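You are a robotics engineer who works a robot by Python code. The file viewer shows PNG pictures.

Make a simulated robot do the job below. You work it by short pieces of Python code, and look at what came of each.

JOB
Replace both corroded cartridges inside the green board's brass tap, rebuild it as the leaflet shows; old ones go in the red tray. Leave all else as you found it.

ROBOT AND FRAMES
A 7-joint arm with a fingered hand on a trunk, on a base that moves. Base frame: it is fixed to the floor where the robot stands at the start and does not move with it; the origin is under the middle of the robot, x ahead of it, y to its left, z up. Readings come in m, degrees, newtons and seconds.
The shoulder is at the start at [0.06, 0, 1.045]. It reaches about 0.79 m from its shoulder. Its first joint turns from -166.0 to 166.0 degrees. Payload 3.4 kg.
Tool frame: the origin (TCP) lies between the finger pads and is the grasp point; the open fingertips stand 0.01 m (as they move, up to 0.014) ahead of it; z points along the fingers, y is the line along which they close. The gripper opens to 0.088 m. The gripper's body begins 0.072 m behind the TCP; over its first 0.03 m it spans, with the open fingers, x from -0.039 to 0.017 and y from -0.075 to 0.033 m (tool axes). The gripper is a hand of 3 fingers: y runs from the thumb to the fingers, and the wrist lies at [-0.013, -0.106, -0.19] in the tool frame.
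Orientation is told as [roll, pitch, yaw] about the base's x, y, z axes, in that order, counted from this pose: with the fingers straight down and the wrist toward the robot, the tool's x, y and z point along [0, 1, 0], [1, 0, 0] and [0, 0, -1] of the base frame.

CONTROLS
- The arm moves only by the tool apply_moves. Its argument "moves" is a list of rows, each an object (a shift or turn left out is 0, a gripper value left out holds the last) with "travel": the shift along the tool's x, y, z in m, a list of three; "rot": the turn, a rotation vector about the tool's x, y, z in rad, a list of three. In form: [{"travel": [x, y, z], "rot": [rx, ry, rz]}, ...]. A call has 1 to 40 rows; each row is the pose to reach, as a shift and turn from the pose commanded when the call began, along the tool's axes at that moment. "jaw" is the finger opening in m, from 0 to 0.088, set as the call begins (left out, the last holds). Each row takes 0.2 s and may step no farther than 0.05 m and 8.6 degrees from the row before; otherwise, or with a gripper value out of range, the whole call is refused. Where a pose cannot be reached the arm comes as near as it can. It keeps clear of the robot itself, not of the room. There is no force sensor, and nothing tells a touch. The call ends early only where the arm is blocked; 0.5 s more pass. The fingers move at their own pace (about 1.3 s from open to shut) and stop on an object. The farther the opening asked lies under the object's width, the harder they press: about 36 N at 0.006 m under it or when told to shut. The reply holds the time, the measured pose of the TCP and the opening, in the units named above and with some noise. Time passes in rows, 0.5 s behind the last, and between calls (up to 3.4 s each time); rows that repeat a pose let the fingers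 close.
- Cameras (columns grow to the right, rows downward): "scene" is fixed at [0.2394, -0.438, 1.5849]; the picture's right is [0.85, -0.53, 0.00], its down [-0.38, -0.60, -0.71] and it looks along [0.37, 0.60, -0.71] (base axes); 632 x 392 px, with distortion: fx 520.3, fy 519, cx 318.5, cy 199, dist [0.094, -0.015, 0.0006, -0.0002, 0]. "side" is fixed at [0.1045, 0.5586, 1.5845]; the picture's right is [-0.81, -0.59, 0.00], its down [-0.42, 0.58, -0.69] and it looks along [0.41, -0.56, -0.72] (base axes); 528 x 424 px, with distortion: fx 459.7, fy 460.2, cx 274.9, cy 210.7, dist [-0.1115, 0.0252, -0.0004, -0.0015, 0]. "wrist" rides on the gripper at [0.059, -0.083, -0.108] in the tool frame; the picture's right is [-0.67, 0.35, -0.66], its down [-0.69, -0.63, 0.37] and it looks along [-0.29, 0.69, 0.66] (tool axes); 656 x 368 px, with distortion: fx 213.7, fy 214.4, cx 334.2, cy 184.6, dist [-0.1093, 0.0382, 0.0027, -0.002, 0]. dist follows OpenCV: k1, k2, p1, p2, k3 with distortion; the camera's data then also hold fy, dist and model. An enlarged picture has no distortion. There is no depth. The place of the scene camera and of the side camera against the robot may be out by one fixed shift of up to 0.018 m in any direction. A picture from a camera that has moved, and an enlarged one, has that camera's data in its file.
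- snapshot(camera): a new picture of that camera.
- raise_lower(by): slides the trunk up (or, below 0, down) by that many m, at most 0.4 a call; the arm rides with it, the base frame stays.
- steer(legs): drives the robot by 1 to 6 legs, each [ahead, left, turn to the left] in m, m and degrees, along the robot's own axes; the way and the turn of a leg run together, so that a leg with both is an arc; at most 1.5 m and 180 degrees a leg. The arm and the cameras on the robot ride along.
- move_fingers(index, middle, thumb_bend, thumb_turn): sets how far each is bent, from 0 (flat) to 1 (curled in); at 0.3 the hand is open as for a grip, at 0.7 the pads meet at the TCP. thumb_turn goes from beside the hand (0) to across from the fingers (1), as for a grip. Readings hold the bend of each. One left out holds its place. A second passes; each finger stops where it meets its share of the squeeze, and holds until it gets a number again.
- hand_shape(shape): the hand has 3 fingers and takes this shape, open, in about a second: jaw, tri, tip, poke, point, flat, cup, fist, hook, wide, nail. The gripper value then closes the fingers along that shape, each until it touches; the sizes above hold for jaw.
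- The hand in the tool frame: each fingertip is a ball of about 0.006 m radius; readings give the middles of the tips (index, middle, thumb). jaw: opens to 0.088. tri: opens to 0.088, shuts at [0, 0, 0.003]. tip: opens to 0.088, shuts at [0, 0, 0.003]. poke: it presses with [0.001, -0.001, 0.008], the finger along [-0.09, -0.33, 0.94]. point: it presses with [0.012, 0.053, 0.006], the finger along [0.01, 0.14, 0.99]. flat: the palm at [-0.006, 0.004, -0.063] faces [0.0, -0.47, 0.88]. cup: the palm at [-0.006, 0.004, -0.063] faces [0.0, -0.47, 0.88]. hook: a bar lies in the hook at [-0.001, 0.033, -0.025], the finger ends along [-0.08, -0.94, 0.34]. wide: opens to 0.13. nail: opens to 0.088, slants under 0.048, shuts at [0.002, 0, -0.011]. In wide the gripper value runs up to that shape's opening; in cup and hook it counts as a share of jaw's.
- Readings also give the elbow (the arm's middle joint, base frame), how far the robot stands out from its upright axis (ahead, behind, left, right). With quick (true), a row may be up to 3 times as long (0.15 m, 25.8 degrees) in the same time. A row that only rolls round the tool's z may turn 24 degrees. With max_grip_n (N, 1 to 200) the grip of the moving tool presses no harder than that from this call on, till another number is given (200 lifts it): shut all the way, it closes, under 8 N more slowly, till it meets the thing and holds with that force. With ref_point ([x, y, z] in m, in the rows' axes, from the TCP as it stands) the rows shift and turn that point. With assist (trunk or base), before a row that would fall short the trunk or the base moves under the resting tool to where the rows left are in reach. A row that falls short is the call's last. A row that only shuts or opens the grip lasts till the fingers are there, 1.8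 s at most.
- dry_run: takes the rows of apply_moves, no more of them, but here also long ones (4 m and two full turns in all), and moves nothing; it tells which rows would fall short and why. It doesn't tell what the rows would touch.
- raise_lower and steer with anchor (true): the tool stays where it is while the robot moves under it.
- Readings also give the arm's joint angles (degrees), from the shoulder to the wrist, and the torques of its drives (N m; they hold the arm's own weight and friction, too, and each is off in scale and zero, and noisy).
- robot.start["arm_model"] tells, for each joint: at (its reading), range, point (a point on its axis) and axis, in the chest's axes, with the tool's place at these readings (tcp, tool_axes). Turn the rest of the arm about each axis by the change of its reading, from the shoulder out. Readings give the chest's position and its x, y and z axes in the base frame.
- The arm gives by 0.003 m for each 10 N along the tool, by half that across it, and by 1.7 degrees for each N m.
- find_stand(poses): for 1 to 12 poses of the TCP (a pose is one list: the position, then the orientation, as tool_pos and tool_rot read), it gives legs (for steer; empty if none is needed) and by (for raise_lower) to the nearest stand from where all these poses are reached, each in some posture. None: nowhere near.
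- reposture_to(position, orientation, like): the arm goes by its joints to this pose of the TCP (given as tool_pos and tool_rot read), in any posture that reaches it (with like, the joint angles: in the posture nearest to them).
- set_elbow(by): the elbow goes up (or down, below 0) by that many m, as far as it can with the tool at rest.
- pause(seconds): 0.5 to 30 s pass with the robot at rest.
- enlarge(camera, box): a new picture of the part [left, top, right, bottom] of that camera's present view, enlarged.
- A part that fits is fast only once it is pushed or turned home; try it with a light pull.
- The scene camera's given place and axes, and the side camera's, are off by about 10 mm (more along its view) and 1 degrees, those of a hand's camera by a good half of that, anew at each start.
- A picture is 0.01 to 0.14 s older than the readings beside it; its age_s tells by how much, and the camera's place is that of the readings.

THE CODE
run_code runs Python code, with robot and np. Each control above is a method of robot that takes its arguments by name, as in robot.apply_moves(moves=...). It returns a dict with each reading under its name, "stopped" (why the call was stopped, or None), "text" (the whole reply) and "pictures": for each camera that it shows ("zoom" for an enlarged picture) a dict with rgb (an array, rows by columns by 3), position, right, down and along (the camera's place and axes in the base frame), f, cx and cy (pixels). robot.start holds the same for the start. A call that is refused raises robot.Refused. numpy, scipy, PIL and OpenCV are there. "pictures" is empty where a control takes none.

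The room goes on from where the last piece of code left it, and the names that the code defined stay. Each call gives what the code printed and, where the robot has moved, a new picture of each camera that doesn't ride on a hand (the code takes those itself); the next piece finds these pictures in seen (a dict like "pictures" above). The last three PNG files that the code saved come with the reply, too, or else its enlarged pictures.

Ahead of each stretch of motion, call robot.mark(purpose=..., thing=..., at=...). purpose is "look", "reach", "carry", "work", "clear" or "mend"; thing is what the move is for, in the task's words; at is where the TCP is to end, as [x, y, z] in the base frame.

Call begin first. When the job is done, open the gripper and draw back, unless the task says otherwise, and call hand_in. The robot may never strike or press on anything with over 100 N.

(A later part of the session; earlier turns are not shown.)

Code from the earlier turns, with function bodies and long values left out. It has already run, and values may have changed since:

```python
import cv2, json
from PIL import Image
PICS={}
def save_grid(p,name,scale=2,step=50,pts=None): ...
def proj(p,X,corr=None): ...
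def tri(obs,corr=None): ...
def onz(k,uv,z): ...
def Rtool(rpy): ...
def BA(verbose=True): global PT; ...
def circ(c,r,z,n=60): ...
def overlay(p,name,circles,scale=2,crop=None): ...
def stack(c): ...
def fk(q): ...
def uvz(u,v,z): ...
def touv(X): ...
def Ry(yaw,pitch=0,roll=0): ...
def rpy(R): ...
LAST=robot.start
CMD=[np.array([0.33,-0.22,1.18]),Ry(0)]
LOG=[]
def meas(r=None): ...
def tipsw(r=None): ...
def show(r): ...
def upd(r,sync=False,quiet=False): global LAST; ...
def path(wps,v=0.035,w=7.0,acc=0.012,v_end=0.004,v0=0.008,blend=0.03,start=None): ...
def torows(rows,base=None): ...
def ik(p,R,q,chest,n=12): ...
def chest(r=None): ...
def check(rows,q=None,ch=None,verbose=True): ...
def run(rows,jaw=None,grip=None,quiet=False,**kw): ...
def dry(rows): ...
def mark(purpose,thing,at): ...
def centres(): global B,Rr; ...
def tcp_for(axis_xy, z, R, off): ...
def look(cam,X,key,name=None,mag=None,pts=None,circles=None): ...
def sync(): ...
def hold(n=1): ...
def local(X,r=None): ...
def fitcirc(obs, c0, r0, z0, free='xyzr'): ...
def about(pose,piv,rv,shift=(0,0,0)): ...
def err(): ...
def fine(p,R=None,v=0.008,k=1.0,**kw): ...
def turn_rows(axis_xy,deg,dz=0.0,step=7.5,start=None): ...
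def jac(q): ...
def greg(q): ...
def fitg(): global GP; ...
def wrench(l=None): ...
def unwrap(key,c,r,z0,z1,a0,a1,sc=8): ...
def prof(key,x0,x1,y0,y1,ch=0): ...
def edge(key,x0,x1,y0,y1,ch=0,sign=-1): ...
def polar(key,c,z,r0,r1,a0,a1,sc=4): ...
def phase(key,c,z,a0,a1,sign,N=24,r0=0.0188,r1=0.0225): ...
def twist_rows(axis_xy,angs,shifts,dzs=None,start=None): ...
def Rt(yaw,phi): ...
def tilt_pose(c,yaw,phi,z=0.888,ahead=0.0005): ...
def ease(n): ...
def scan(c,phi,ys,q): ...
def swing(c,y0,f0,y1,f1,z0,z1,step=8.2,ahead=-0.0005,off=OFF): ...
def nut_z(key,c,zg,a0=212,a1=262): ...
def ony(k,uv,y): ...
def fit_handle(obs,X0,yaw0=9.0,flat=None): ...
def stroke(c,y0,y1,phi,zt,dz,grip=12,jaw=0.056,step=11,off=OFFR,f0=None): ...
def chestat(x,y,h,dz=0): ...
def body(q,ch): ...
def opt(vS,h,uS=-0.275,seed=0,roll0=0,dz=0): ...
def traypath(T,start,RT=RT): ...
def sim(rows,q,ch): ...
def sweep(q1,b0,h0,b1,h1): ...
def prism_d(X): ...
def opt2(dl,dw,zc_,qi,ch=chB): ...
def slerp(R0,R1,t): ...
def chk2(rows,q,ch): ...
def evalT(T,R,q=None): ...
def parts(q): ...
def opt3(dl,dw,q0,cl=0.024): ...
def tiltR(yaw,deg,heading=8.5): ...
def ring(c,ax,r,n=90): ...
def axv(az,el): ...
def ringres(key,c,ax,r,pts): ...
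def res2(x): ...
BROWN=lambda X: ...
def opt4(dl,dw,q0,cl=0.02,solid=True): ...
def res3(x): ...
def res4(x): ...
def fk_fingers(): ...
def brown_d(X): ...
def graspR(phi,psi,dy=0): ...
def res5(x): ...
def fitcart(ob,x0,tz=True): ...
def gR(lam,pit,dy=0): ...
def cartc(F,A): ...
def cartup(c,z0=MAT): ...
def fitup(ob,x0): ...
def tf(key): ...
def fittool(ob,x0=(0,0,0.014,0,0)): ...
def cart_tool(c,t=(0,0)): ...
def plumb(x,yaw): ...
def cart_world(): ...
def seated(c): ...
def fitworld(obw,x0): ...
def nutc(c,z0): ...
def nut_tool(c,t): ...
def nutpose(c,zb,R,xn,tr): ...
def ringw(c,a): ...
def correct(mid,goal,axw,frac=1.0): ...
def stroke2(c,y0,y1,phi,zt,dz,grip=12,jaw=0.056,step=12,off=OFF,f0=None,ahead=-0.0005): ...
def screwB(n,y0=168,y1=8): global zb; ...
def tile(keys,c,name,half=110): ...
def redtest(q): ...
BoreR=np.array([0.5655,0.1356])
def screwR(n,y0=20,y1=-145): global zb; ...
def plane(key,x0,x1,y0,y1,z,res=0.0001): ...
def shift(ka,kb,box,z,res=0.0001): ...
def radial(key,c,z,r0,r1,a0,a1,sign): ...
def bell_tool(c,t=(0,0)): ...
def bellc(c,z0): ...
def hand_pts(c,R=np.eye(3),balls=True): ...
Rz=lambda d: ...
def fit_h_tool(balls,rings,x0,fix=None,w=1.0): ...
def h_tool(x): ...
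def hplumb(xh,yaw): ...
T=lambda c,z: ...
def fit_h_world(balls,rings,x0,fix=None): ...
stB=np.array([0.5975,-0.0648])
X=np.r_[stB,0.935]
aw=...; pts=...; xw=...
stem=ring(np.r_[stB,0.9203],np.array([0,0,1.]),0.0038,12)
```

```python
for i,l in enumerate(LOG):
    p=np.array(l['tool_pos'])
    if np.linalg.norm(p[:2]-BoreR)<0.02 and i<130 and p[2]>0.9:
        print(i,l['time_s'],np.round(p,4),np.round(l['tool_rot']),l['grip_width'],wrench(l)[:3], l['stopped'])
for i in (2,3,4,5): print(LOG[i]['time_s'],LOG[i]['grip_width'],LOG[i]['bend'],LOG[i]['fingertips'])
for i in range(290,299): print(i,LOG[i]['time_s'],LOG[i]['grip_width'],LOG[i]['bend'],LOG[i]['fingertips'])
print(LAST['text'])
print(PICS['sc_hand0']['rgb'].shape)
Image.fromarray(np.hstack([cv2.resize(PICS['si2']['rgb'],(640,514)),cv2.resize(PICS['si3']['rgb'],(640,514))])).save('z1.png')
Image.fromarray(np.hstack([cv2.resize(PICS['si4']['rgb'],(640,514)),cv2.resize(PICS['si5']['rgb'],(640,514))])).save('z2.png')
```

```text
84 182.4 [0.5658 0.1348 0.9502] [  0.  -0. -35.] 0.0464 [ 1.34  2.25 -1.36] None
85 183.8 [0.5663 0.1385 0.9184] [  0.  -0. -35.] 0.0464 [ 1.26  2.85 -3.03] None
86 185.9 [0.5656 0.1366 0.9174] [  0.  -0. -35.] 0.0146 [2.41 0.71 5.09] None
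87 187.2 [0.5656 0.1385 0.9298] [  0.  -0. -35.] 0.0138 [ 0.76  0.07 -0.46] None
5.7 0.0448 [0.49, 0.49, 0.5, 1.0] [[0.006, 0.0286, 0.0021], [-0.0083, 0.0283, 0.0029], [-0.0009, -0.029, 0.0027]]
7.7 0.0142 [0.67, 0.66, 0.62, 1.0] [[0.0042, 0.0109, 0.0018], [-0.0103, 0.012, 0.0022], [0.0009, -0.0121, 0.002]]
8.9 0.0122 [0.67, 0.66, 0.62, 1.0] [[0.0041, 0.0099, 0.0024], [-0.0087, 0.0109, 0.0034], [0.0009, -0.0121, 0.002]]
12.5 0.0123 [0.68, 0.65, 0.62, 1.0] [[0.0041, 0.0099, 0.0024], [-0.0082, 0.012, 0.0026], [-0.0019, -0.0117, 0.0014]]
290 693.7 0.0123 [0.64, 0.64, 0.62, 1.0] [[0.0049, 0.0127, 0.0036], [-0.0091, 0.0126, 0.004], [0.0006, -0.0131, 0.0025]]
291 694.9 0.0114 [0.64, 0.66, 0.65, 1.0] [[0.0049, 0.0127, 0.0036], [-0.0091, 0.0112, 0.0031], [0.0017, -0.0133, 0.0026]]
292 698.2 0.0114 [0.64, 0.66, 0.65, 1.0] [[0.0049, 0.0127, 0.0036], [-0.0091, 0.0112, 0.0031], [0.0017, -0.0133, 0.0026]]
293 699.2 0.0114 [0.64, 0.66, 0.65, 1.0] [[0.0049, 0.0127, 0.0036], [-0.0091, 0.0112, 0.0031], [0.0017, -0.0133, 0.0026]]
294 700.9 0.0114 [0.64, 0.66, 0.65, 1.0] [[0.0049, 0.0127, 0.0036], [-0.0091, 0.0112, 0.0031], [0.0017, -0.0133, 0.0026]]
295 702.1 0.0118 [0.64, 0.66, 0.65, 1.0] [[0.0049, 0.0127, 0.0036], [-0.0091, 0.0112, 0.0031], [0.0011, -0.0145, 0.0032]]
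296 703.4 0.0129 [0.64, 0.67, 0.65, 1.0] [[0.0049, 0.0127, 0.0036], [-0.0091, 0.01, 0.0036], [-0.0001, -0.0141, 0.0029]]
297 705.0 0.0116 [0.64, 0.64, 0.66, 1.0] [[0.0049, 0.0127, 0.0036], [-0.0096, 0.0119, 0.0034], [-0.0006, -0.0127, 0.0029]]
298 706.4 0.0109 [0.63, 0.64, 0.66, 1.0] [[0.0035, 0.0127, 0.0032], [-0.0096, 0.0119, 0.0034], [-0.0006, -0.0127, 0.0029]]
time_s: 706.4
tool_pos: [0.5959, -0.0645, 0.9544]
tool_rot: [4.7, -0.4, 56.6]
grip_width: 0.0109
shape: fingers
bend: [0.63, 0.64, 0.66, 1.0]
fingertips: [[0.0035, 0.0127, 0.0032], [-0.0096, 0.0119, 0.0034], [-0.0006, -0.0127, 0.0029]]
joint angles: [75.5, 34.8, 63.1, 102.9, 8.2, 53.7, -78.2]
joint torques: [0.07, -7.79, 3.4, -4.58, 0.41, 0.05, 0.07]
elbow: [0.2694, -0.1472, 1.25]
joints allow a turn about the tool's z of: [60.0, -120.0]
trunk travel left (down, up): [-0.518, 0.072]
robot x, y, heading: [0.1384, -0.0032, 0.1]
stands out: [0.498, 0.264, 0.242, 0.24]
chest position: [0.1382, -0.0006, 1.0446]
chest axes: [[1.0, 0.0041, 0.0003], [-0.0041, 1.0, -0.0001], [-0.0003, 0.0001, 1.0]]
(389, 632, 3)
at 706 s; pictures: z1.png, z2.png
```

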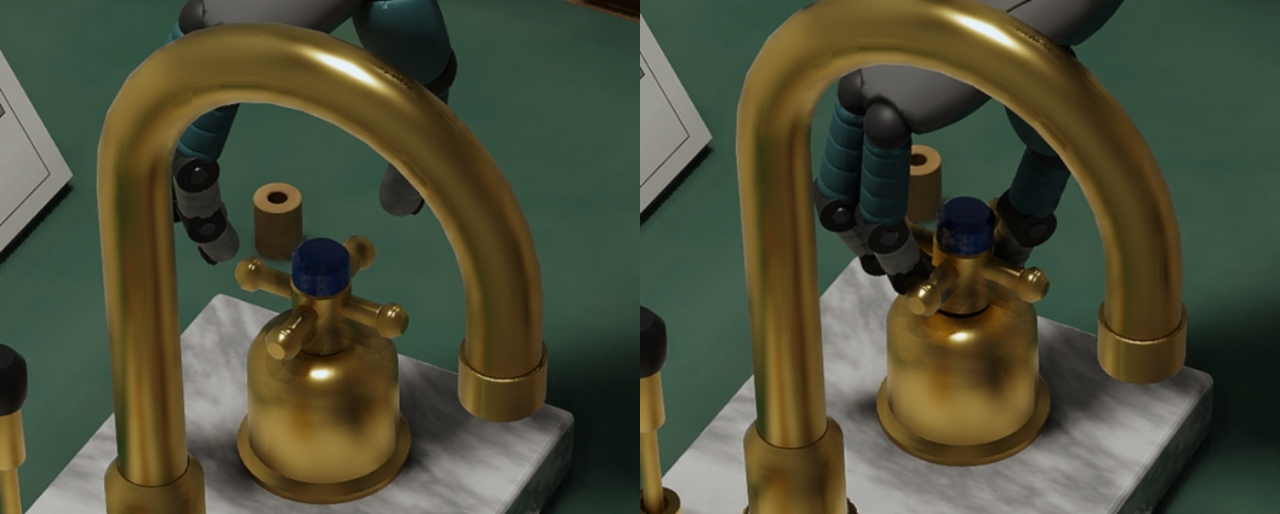

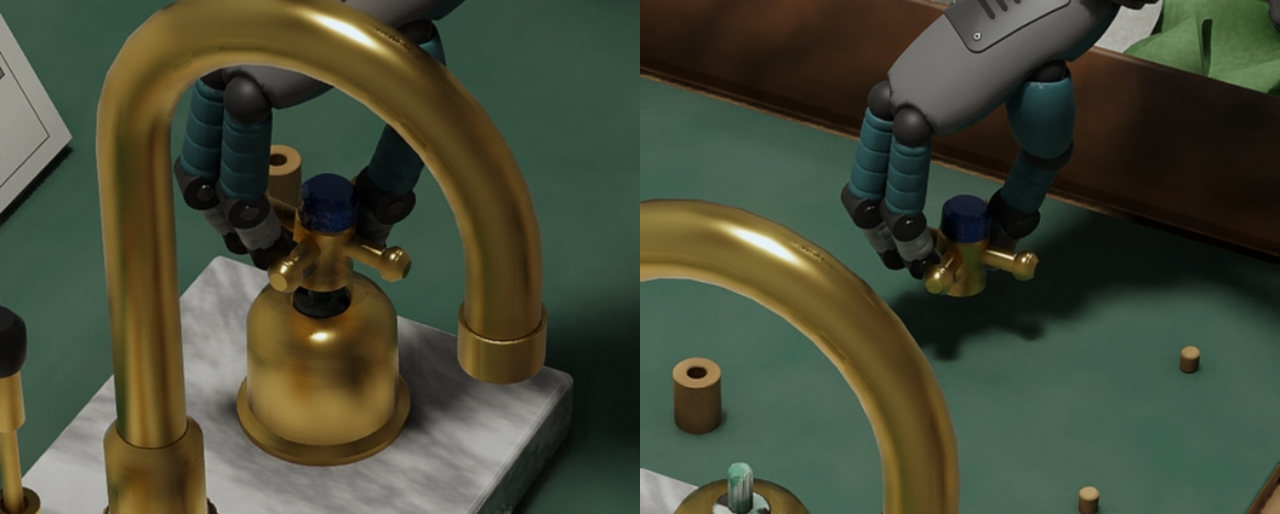

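```python
bot=xw[:3]+0.015*aw
p1,R1=correct(bot,np.r_[0.5974,-0.0649,0.9215],aw,0.8)
p2=p1+np.array([0,0,-0.0160])
print(CMD[0],p1,p2,rpy(R1))
mark('mend','blue cross handle',p2)
rows=path([(p1,R1),(p2,R1)],v=0.004,w=1.6,acc=0.004,v_end=0.001,v0=0.001,blend=0.001)
print(len(rows)); check(rows)
run(rows); print(err(),wrench())
X=np.r_[stB,0.925]
ov=hand_pts(np.r_[stB,0.9195],Rz(9))
look('scene',X,'sc','z1.png',pts=ov); look('side',X,'sd','z2.png',pts=ov)
```

```text
[ 0.5975 -0.064   0.9529] [ 0.5961 -0.0645  0.9508] [ 0.5961 -0.0645  0.9348] [ 3.1234 -3.5926 56.5822]
7
rows 7 clear {'spout': (0.046, 6, 1), 'leaf': (0.158, 6, 1), 'knob': (0.049, 6, 1)} ikerr 0.0001 q [ 78.  38.  64. 106.   9.  49. -83.] elbow [ 0.2648 -0.1612  1.2421]
t 708.2 stop None pos [ 0.595  -0.0648  0.9362] rot [3.2, -3.6, 56.5] err mm [-1.1 -0.3  1.4] w 0.0109
  tips [[0.0035, 0.0127, 0.0032], [-0.0096, 0.0119, 0.0034], [-0.0006, -0.0127, 0.0029]] q [78.3, 37.6, 64.0, 106.3, 9.3, 49.0, -83.0] tq [0.62, -7.55, 3.83, -3.79, 0.46, -0.08, 0.0] elbow [0.2633, -0.158, 1.2422]
[-0.0011 -0.0003  0.0014] [-1.66  0.33  1.4  -0.1  -0.31 -0.18]
at 708 s; pictures: scene, side, z1.png, z2.png
```

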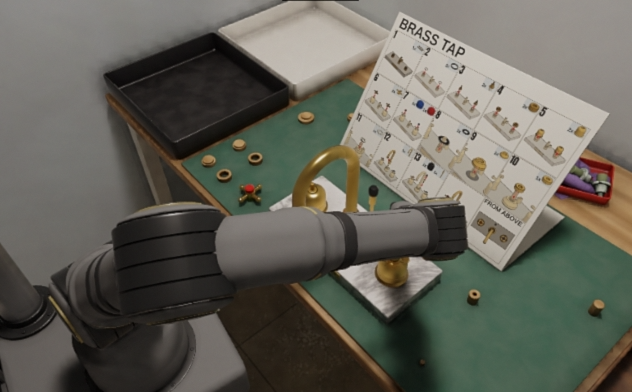

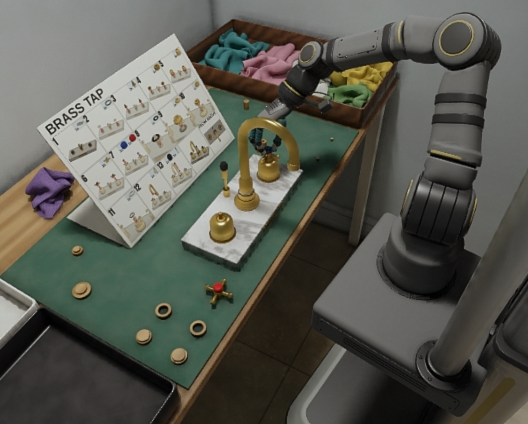

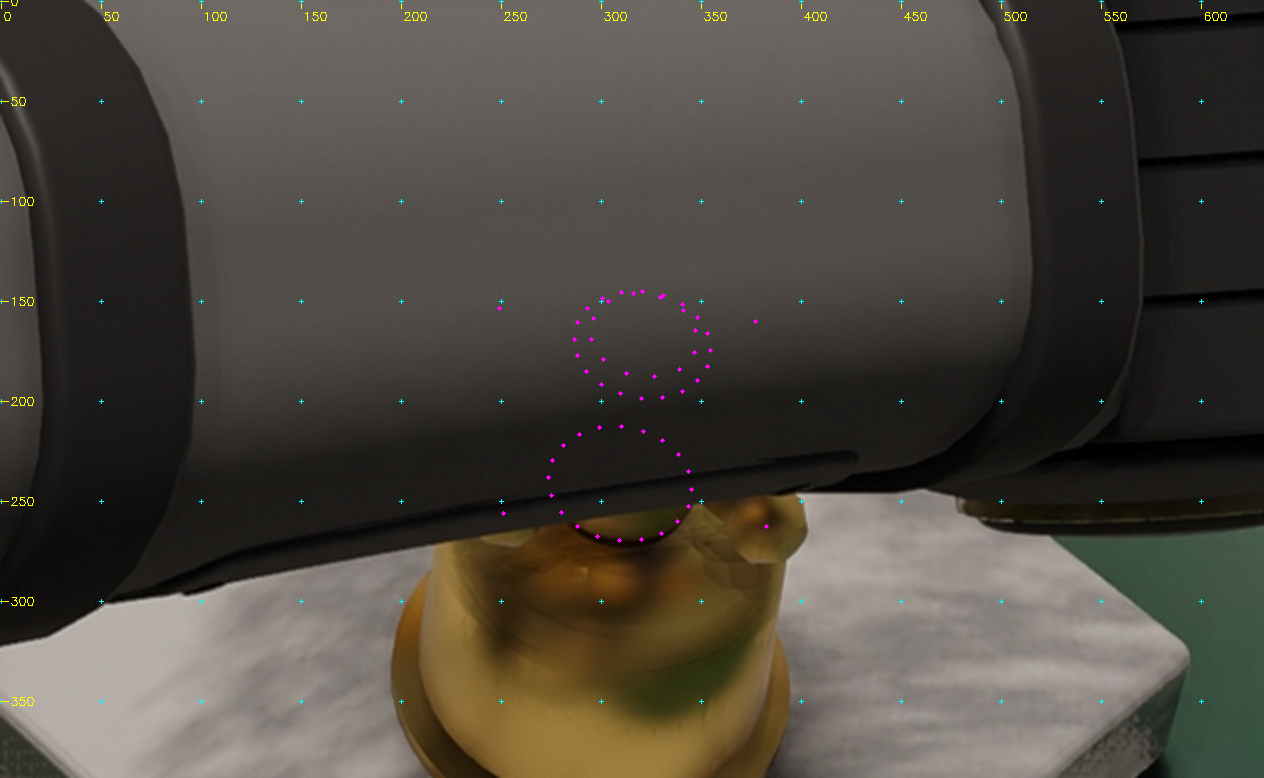

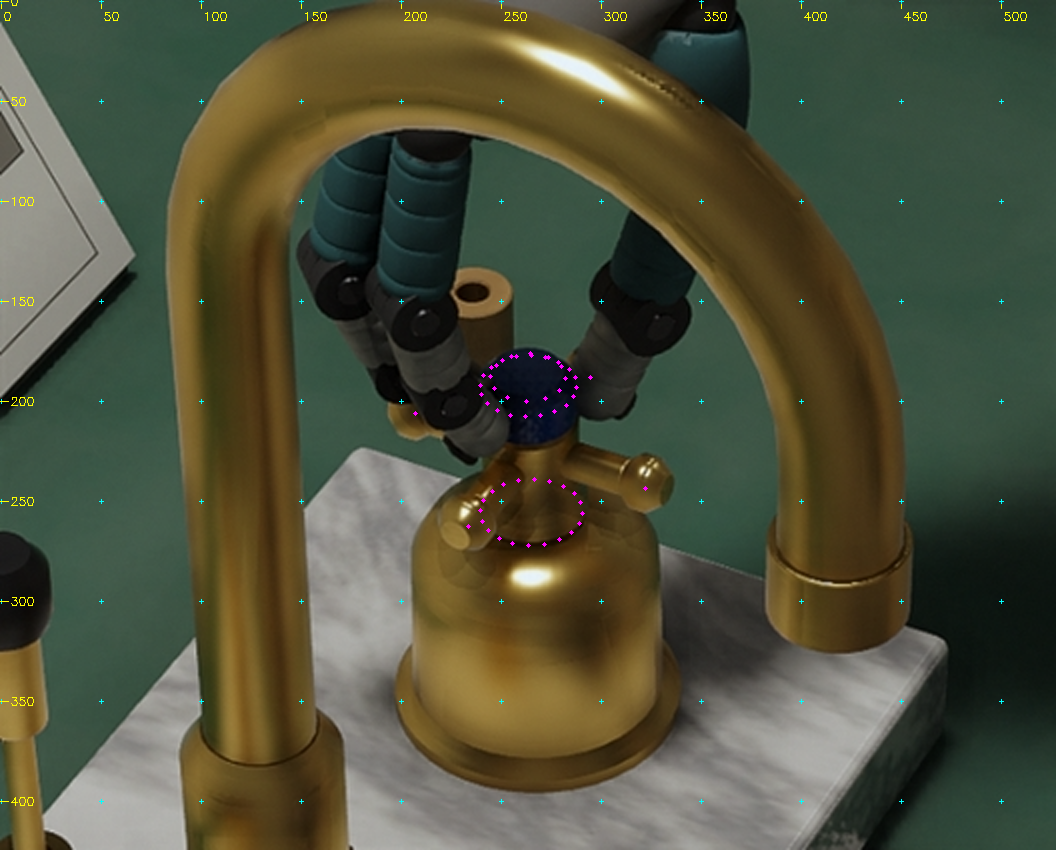

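```python
PICS['sd_pre']=PICS['sd']
z_set=CMD[0][2]-0.0013
pS=np.r_[CMD[0][:2],z_set]; RS=CMD[1].copy()
mark('work','blue cross handle',pS+[0,0,-0.008])
run([(pS,RS)],grip=16)
r=robot.move_fingers(index=0.675,middle=0.69,thumb_bend=0.675); upd(r); print(wrench())
X=np.r_[stB,0.925]
look('side',X,'sd0','z1.png',pts=ov)
rows=[(pS+[0,0,-d],RS) for d in (0.002,0.0045,0.007,0.0085)]
run(rows); print(err(),wrench())
look('side',X,'sd1','z2.png',pts=ov)
look('wrist',meas()[0]+meas()[1]@np.array([0,0,0.02]),'w','z3.png')
```

```text
t 709.0 stop None pos [ 0.5947 -0.0645  0.9339] rot [3.2, -3.6, 56.5] err mm [-1.4  0.   0.4] w 0.012
  tips [[0.0048, 0.0118, 0.0035], [-0.0096, 0.0119, 0.0034], [-0.0007, -0.0143, 0.0017]] q [78.3, 37.7, 63.9, 106.5, 9.3, 48.8, -83.1] tq [0.28, -7.52, 3.27, -3.67, 0.23, 0.06, 0.04] elbow [0.2621, -0.1603, 1.2418]
t 710.5 stop None pos [ 0.5952 -0.0641  0.9339] rot [3.2, -3.6, 56.6] err mm [-0.9  0.4  0.4] w 0.0098
  tips [[0.006, 0.0109, 0.0037], [-0.01, 0.0097, 0.0048], [-0.0006, -0.0125, 0.0037]] q [78.2, 37.7, 63.9, 106.4, 9.3, 48.7, -83.1] tq [0.76, -6.79, 2.7, -3.08, 0.02, 0.23, 0.0] elbow [0.2643, -0.1617, 1.2418]
[-1.38 -1.   -1.7   0.08  0.07  0.1 ]
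t 712.2 stop None pos [ 0.596  -0.0644  0.9314] rot [2.8, -3.9, 56.6] err mm [-0.1  0.1  6.4] w 0.0083
  tips [[0.0051, 0.0107, 0.0035], [-0.01, 0.0094, 0.0037], [-0.0002, -0.0118, 0.0029]] q [78.1, 38.2, 63.8, 106.5, 9.2, 48.1, -83.6] tq [0.7, -4.58, -0.64, 0.54, -1.24, 0.07, -0.02] elbow [0.2663, -0.1595, 1.2394]
[-0.0001  0.0001  0.0064] [ -1.49  -0.31 -16.72   0.09   0.02  -0.07]
at 712 s; pictures: scene, side, z1.png, z2.png, z3.png
```

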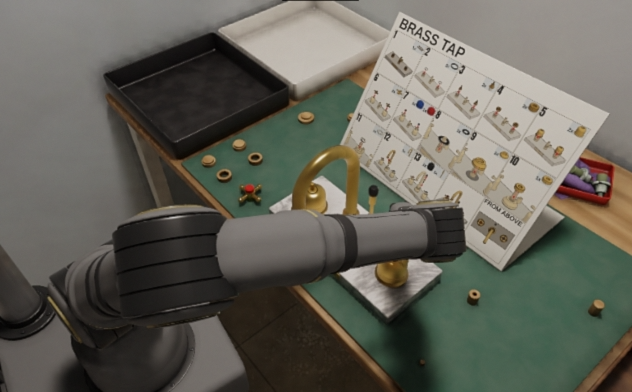

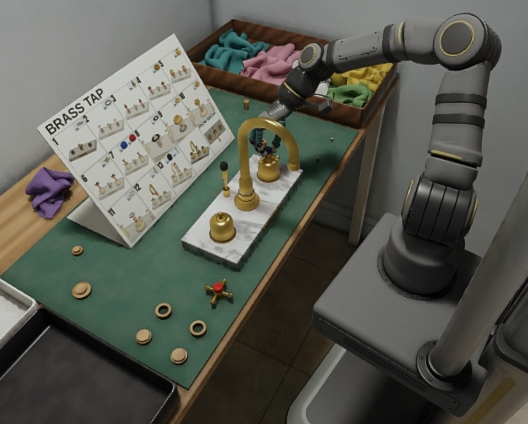

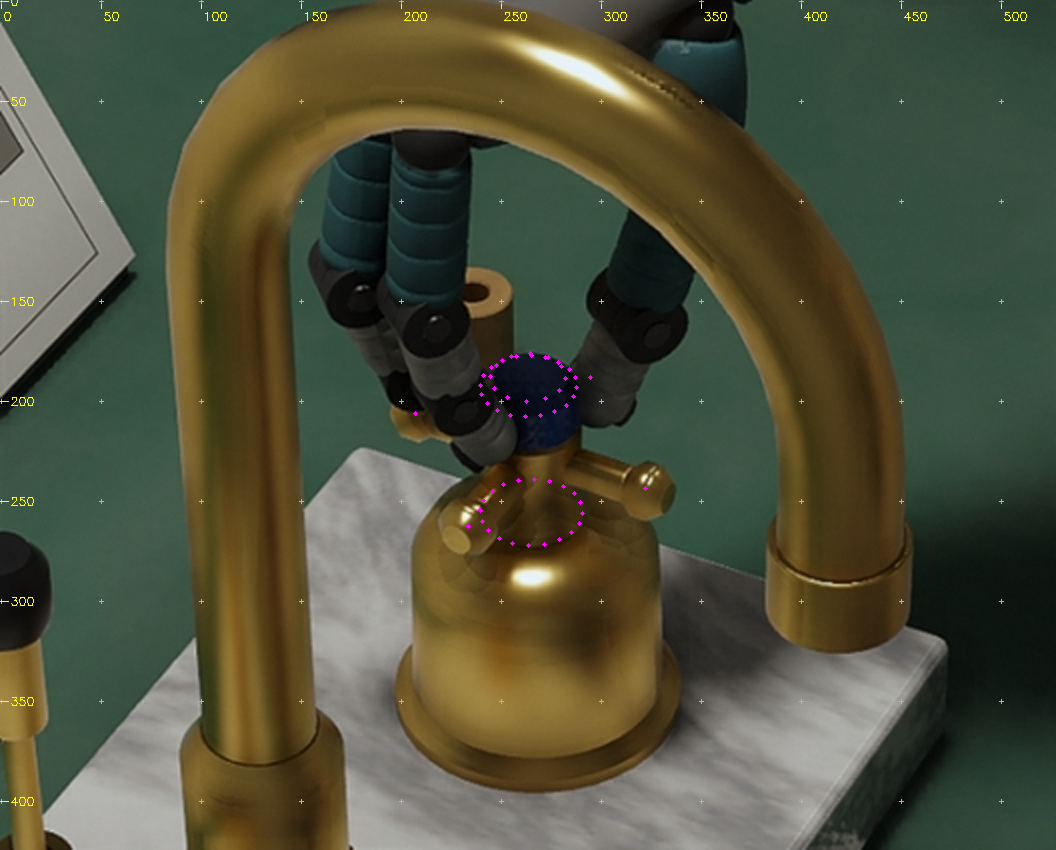

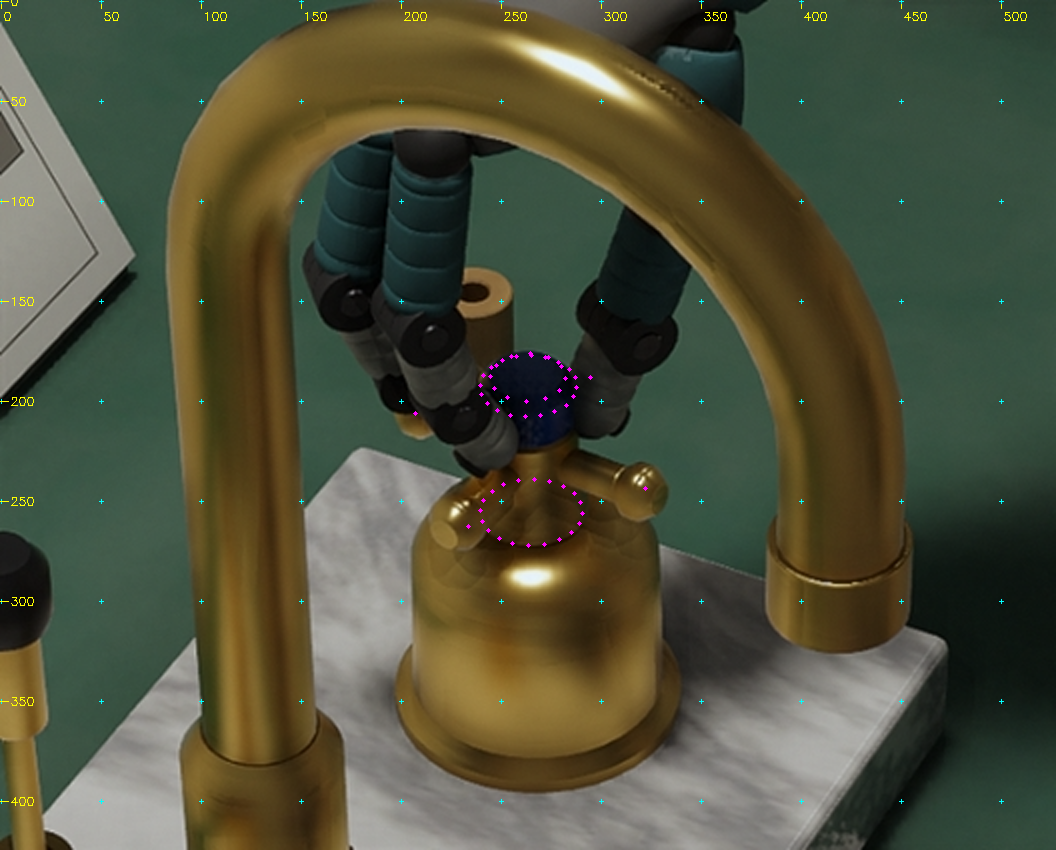

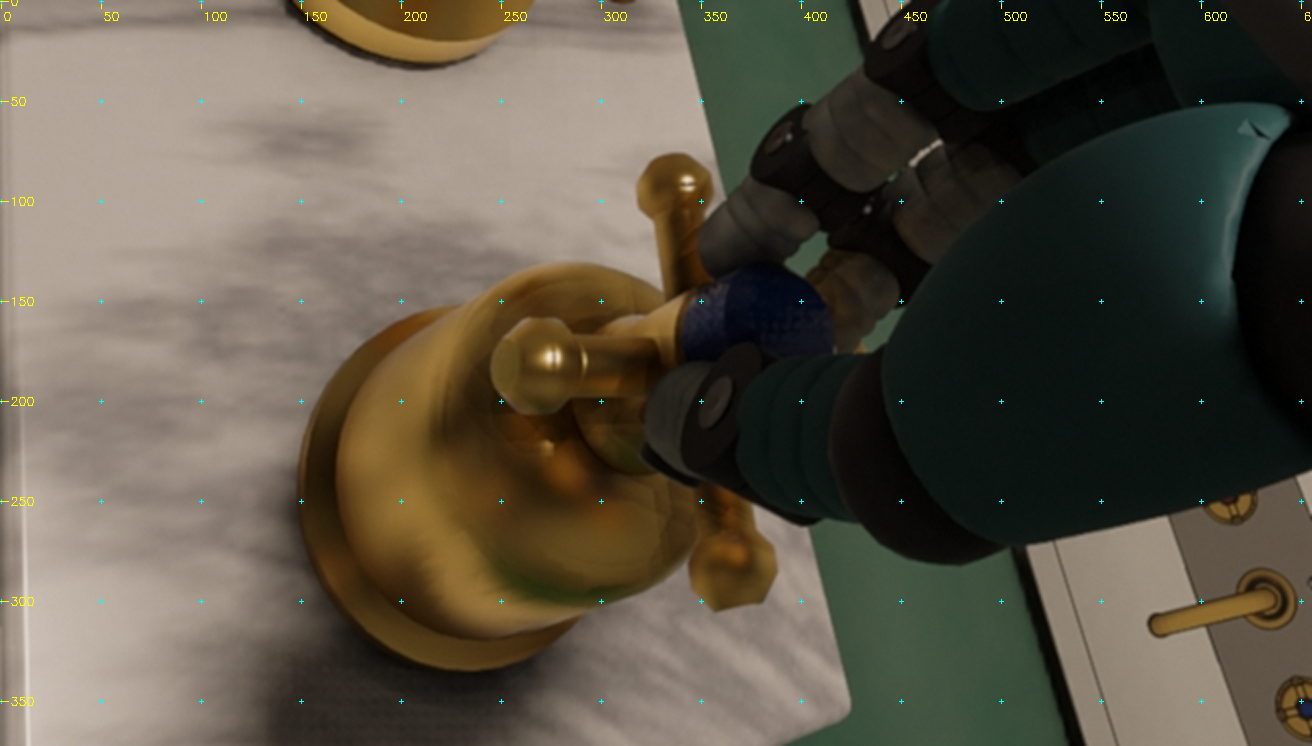

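```python
def shift(k0,k1,c,h=16):
    a=cv2.cvtColor(PICS[k0]['rgb'],cv2.COLOR_RGB2GRAY).astype(np.float32); b=cv2.cvtColor(PICS[k1]['rgb'],cv2.COLOR_RGB2GRAY).astype(np.float32)
    u,v=int(c[0]/2),int(c[1]/2); s=4
    A=cv2.resize(a[v-h:v+h,u-h:u+h],None,fx=s,fy=s,interpolation=cv2.INTER_CUBIC); B=cv2.resize(b[v-h-14:v+h+14,u-h-14:u+h+14],None,fx=s,fy=s,interpolation=cv2.INTER_CUBIC)
    m=cv2.matchTemplate(B,A,cv2.TM_CCOEFF_NORMED); j=np.unravel_index(m.argmax(),m.shape)
    return np.round((np.array(j[::-1])/s-14)*2,1),round(float(m.max()),2)
mark('work','blue cross handle',np.r_[pS[:2],0.934])
run([(np.r_[pS[:2],z],RS) for z in (0.928,0.931,0.9328)]); print(err(),wrench())
look('side',X,'sd2','z1.png',pts=ov)
for nm,c,h in (('ball',(638,491),14),('ball+y',(452,520),12),('cap',(530,375),14),('knuckle',(430,160),14),('bell',(530,740),25)): print(nm,shift('sd1','sd2',c,h))
```

```text
t 713.3 stop None pos [ 0.5951 -0.0632  0.9329] rot [3.3, -3.8, 56.7] err mm [-1.   1.3  0.1] w 0.0092
  tips [[0.0051, 0.0107, 0.0035], [-0.01, 0.0094, 0.0037], [-0.0024, -0.0132, 0.0025]] q [78.2, 37.8, 63.8, 106.4, 9.3, 48.8, -83.2] tq [0.74, -7.36, 2.48, -3.63, -0.03, 0.12, 0.02] elbow [0.2634, -0.161, 1.2417]
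[-0.001   0.0013  0.0001] [-0.09 -1.86 -1.11  0.05  0.31  0.18]
ball (array([ 6. , -0.5]), 0.96)
ball+y (array([7., 0.]), 0.93)
cap (array([ 1.5, -1. ]), 0.98)
knuckle (array([ 0., -5.]), 0.68)
bell (array([0., 0.]), 1.0)
at 713 s; pictures: scene, side, z1.png
```

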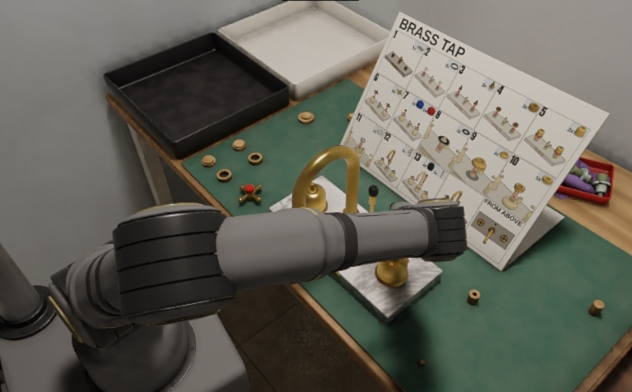

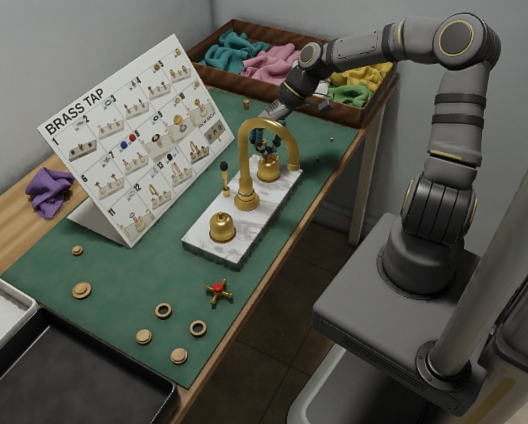

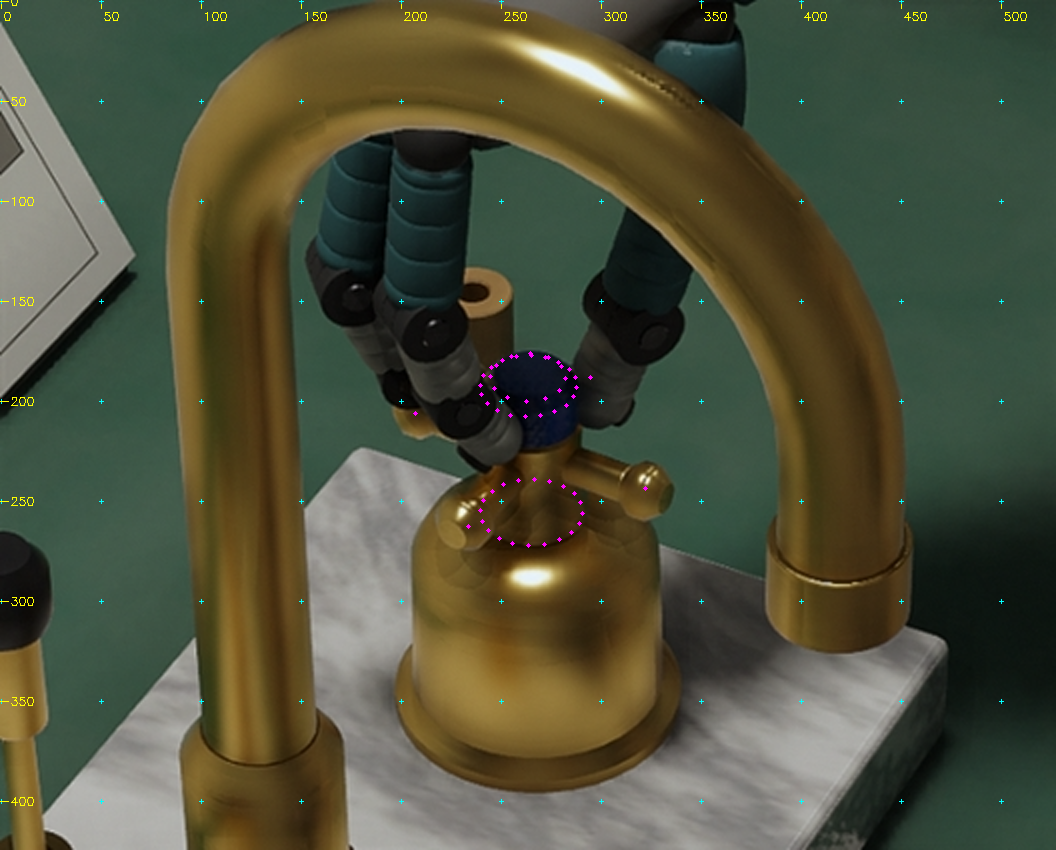

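```python
run([(np.r_[pS[:2],0.9341],RS)]); print(err(),wrench())
look('side',X,'sd3','z1.png',pts=ov)
for nm,c,h in (('ball',(644,491),14),('ball+y',(459,520),12),('cap',(530,375),14),('knuckle',(430,335),14),('thumb',(655,330),14),('bell',(530,740),25)): print(nm,shift('sd2','sd3',c,h))
```

```text
t 714.0 stop None pos [ 0.5951 -0.0634  0.9331] rot [3.2, -3.7, 56.6] err mm [-1.   1.1 -1. ] w 0.0071
  tips [[0.0066, 0.0112, 0.0032], [-0.0111, 0.0108, 0.0044], [-0.0011, -0.0099, 0.0019]] q [78.2, 37.7, 63.8, 106.4, 9.3, 48.8, -83.1] tq [-0.51, -7.79, 3.96, -4.08, 0.56, 0.02, 0.15] elbow [0.2634, -0.161, 1.2417]
[-0.001   0.0011 -0.001 ] [ 2.1   0.78  1.44 -0.12  0.52  0.15]
ball (array([-7., -4.]), 0.95)
ball+y (array([-7. ,  1.5]), 0.9)
cap (array([-3.5,  0. ]), 0.94)
knuckle (array([1., 0.]), 0.97)
thumb (array([ 0. , -3.5]), 0.98)
bell (array([0., 0.]), 1.0)
at 714 s; pictures: scene, side, z1.png
```

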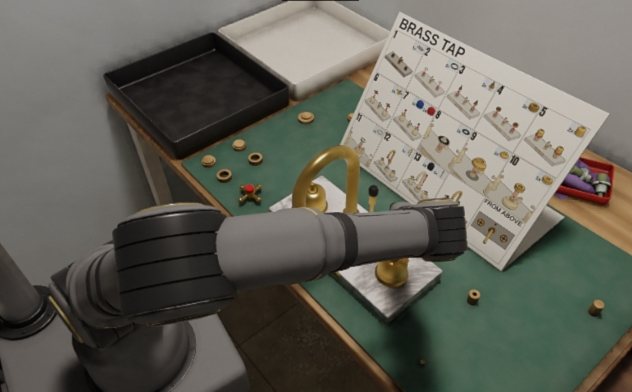

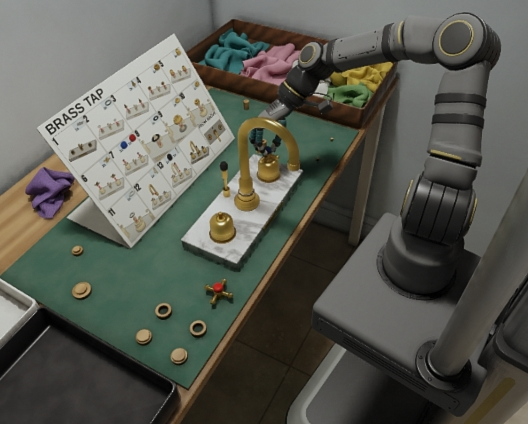

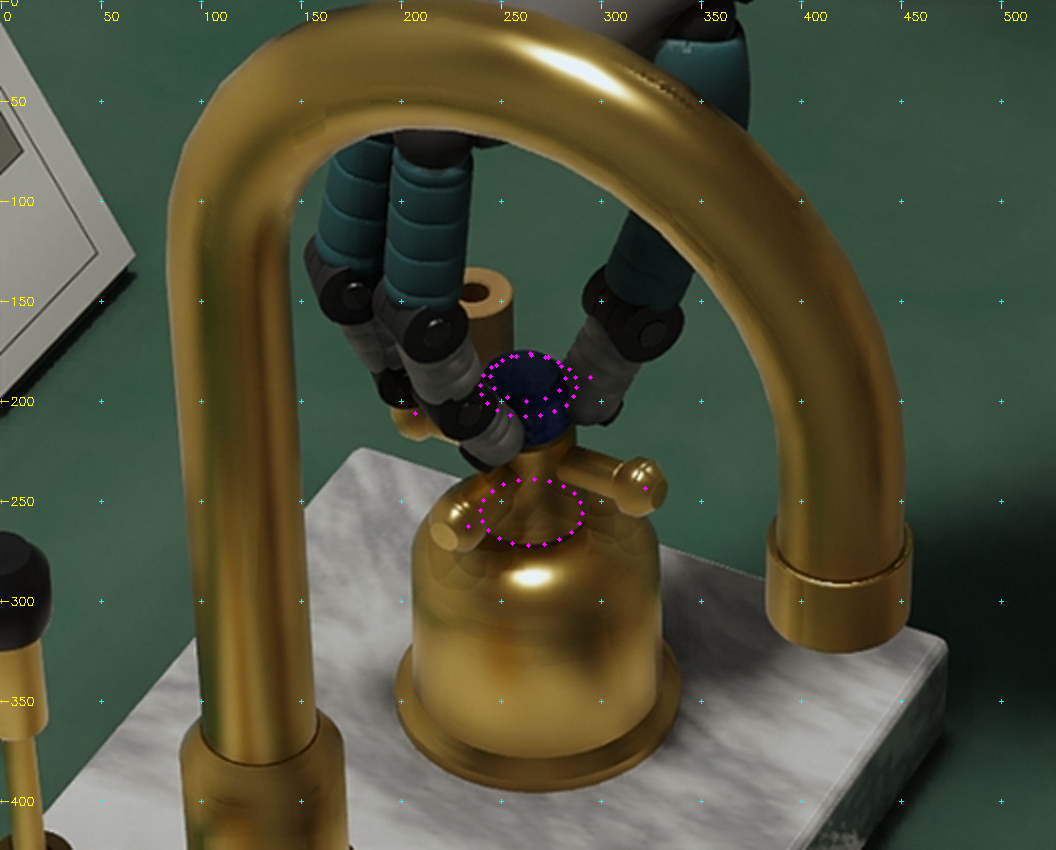

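```python
run([(np.r_[pS[:2],0.9352],RS)]); print(err(),wrench())
look('side',X,'sd4','z1.png',pts=ov)
for nm,c,h in (('ball',(638,487),14),('ball+y',(452,521),12),('cap',(527,375),14),('knuckle',(430,335),14),('thumb',(655,328),14),('bell',(530,740),25)): print(nm,shift('sd3','sd4',c,h))
T=[PICS[k]['rgb'][165:295,190:350] for k in ('sd0','sd1','sd2','sd3','sd4','sd_pre')]
T=[cv2.resize(t,None,fx=3,fy=3,interpolation=cv2.INTER_CUBIC) for t in T]
Image.fromarray(np.vstack([np.hstack(T[:3]),np.hstack(T[3:])])).save('z2.png')
```

```text
t 714.5 stop None pos [ 0.5944 -0.0639  0.9346] rot [3.2, -3.7, 56.6] err mm [-1.7  0.6 -0.6] w 0.007
  tips [[0.0066, 0.0112, 0.0032], [-0.0111, 0.0108, 0.0044], [0.0, -0.01, 0.0025]] q [78.3, 37.5, 64.0, 106.4, 9.4, 48.9, -83.1] tq [0.21, -8.12, 4.19, -4.09, 0.58, 0.22, 0.15] elbow [0.2638, -0.1597, 1.2444]
[-0.0017  0.0006 -0.0006] [-1.31  0.58  3.83 -0.24  0.13 -0.07]
ball (array([-0.5, -3. ]), 0.98)
ball+y (array([-1. , -2.5]), 0.99)
cap (array([ 0. , -3.5]), 0.99)
knuckle (array([-0.5, -3.5]), 0.97)
thumb (array([ 0. , -3.5]), 0.98)
bell (array([0., 0.]), 1.0)
at 714 s; pictures: scene, side, z1.png, z2.png
```

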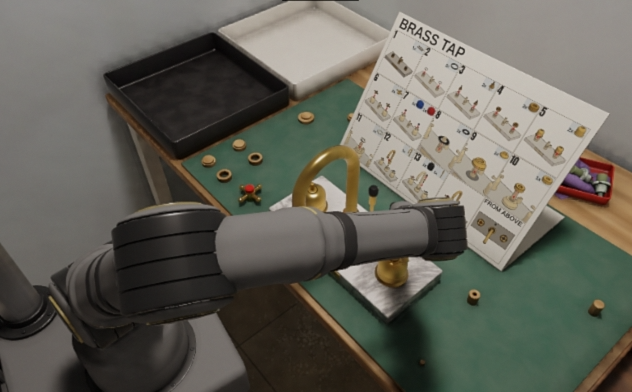

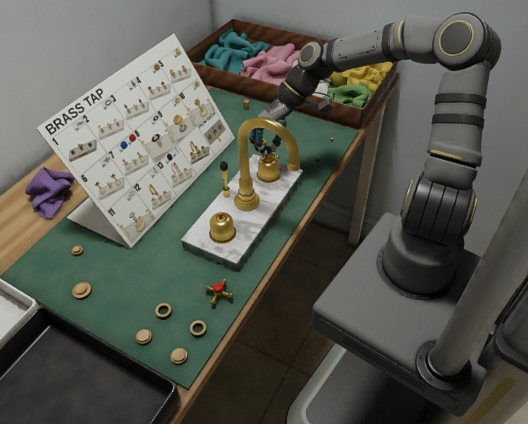

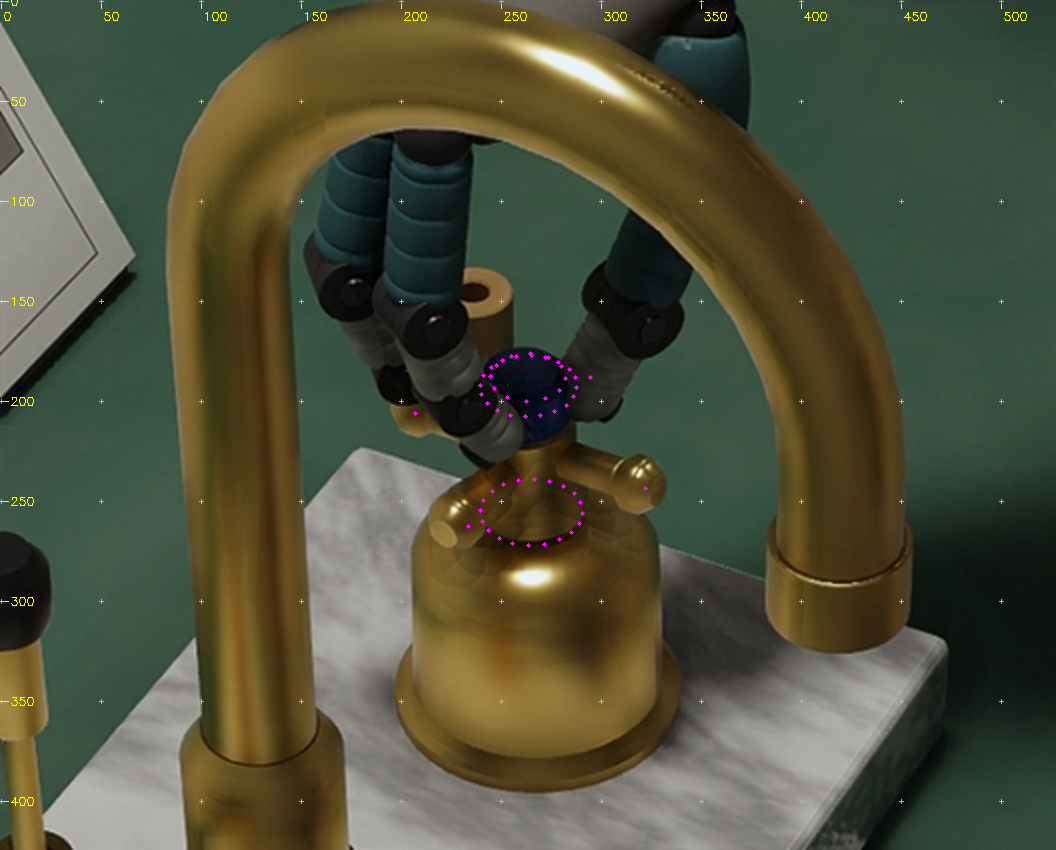

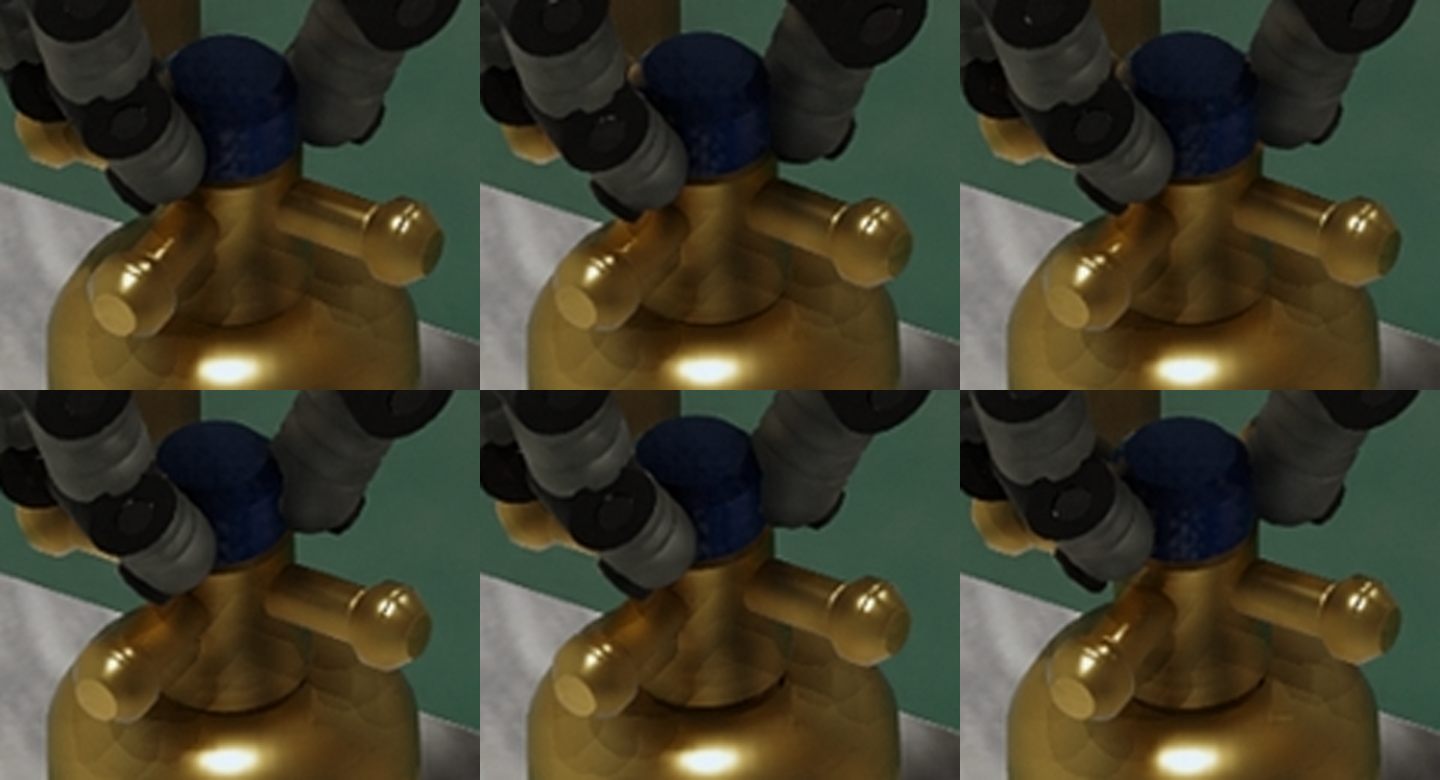

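```python
def rect(key,c,half=0.032,n=480):
    p=PICS[key]; c=np.array(c,float); d=c-np.array(p['position']); d/=np.linalg.norm(d)
    r=np.cross(d,[0,0,1.]); r/=np.linalg.norm(r); dn=np.cross(d,r)
    g=np.linspace(-half,half,n); U,V=np.meshgrid(g,g); P=c+U[...,None]*r+V[...,None]*dn
    q=proj(p,P.reshape(-1,3)).reshape(n,n,2).astype(np.float32)
    return cv2.remap(p['rgb'],q[...,0],q[...,1],cv2.INTER_CUBIC)
c0=np.array([0.5938,-0.0648,0.912]); c1=np.r_[stB,0.912]
ims=[rect('si_blue0',c0),rect('si2',c0),rect('si3',c0),rect('sd0',c1),rect('sd1',c1),rect('sd4',c1)]
ims=[np.clip(255*(i/255.)**0.75,0,255).astype(np.uint8) for i in ims]
for im in ims:
    for y in range(0,480,40): cv2.line(im,(0,y),(12,y),(255,255,0),1); cv2.putText(im,str(y),(14,y+4),0,0.35,(255,255,0),1)
Image.fromarray(np.vstack([np.hstack(ims[:3]),np.hstack(ims[3:])])).save('z1.png')
print([k for k in PICS if k.startswith('si2') or k.startswith('sc2') or k.startswith('si1')])
```

```text
['si2', 'sc2', 'si11', 'si12', 'si13', 'si13r', 'si14', 'si15', 'si16', 'si17', 'si18', 'si19', 'si20', 'si21', 'si22', 'sc22', 'si22r', 'si23', 'si24', 'sc24', 'si25', 'sc25', 'si26', 'sc26', 'si27', 'sc27', 'si28', 'sc28', 'si29', 'si111', 'si112', 'si113', 'si114']
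at 714 s; pictures: z1.png
```

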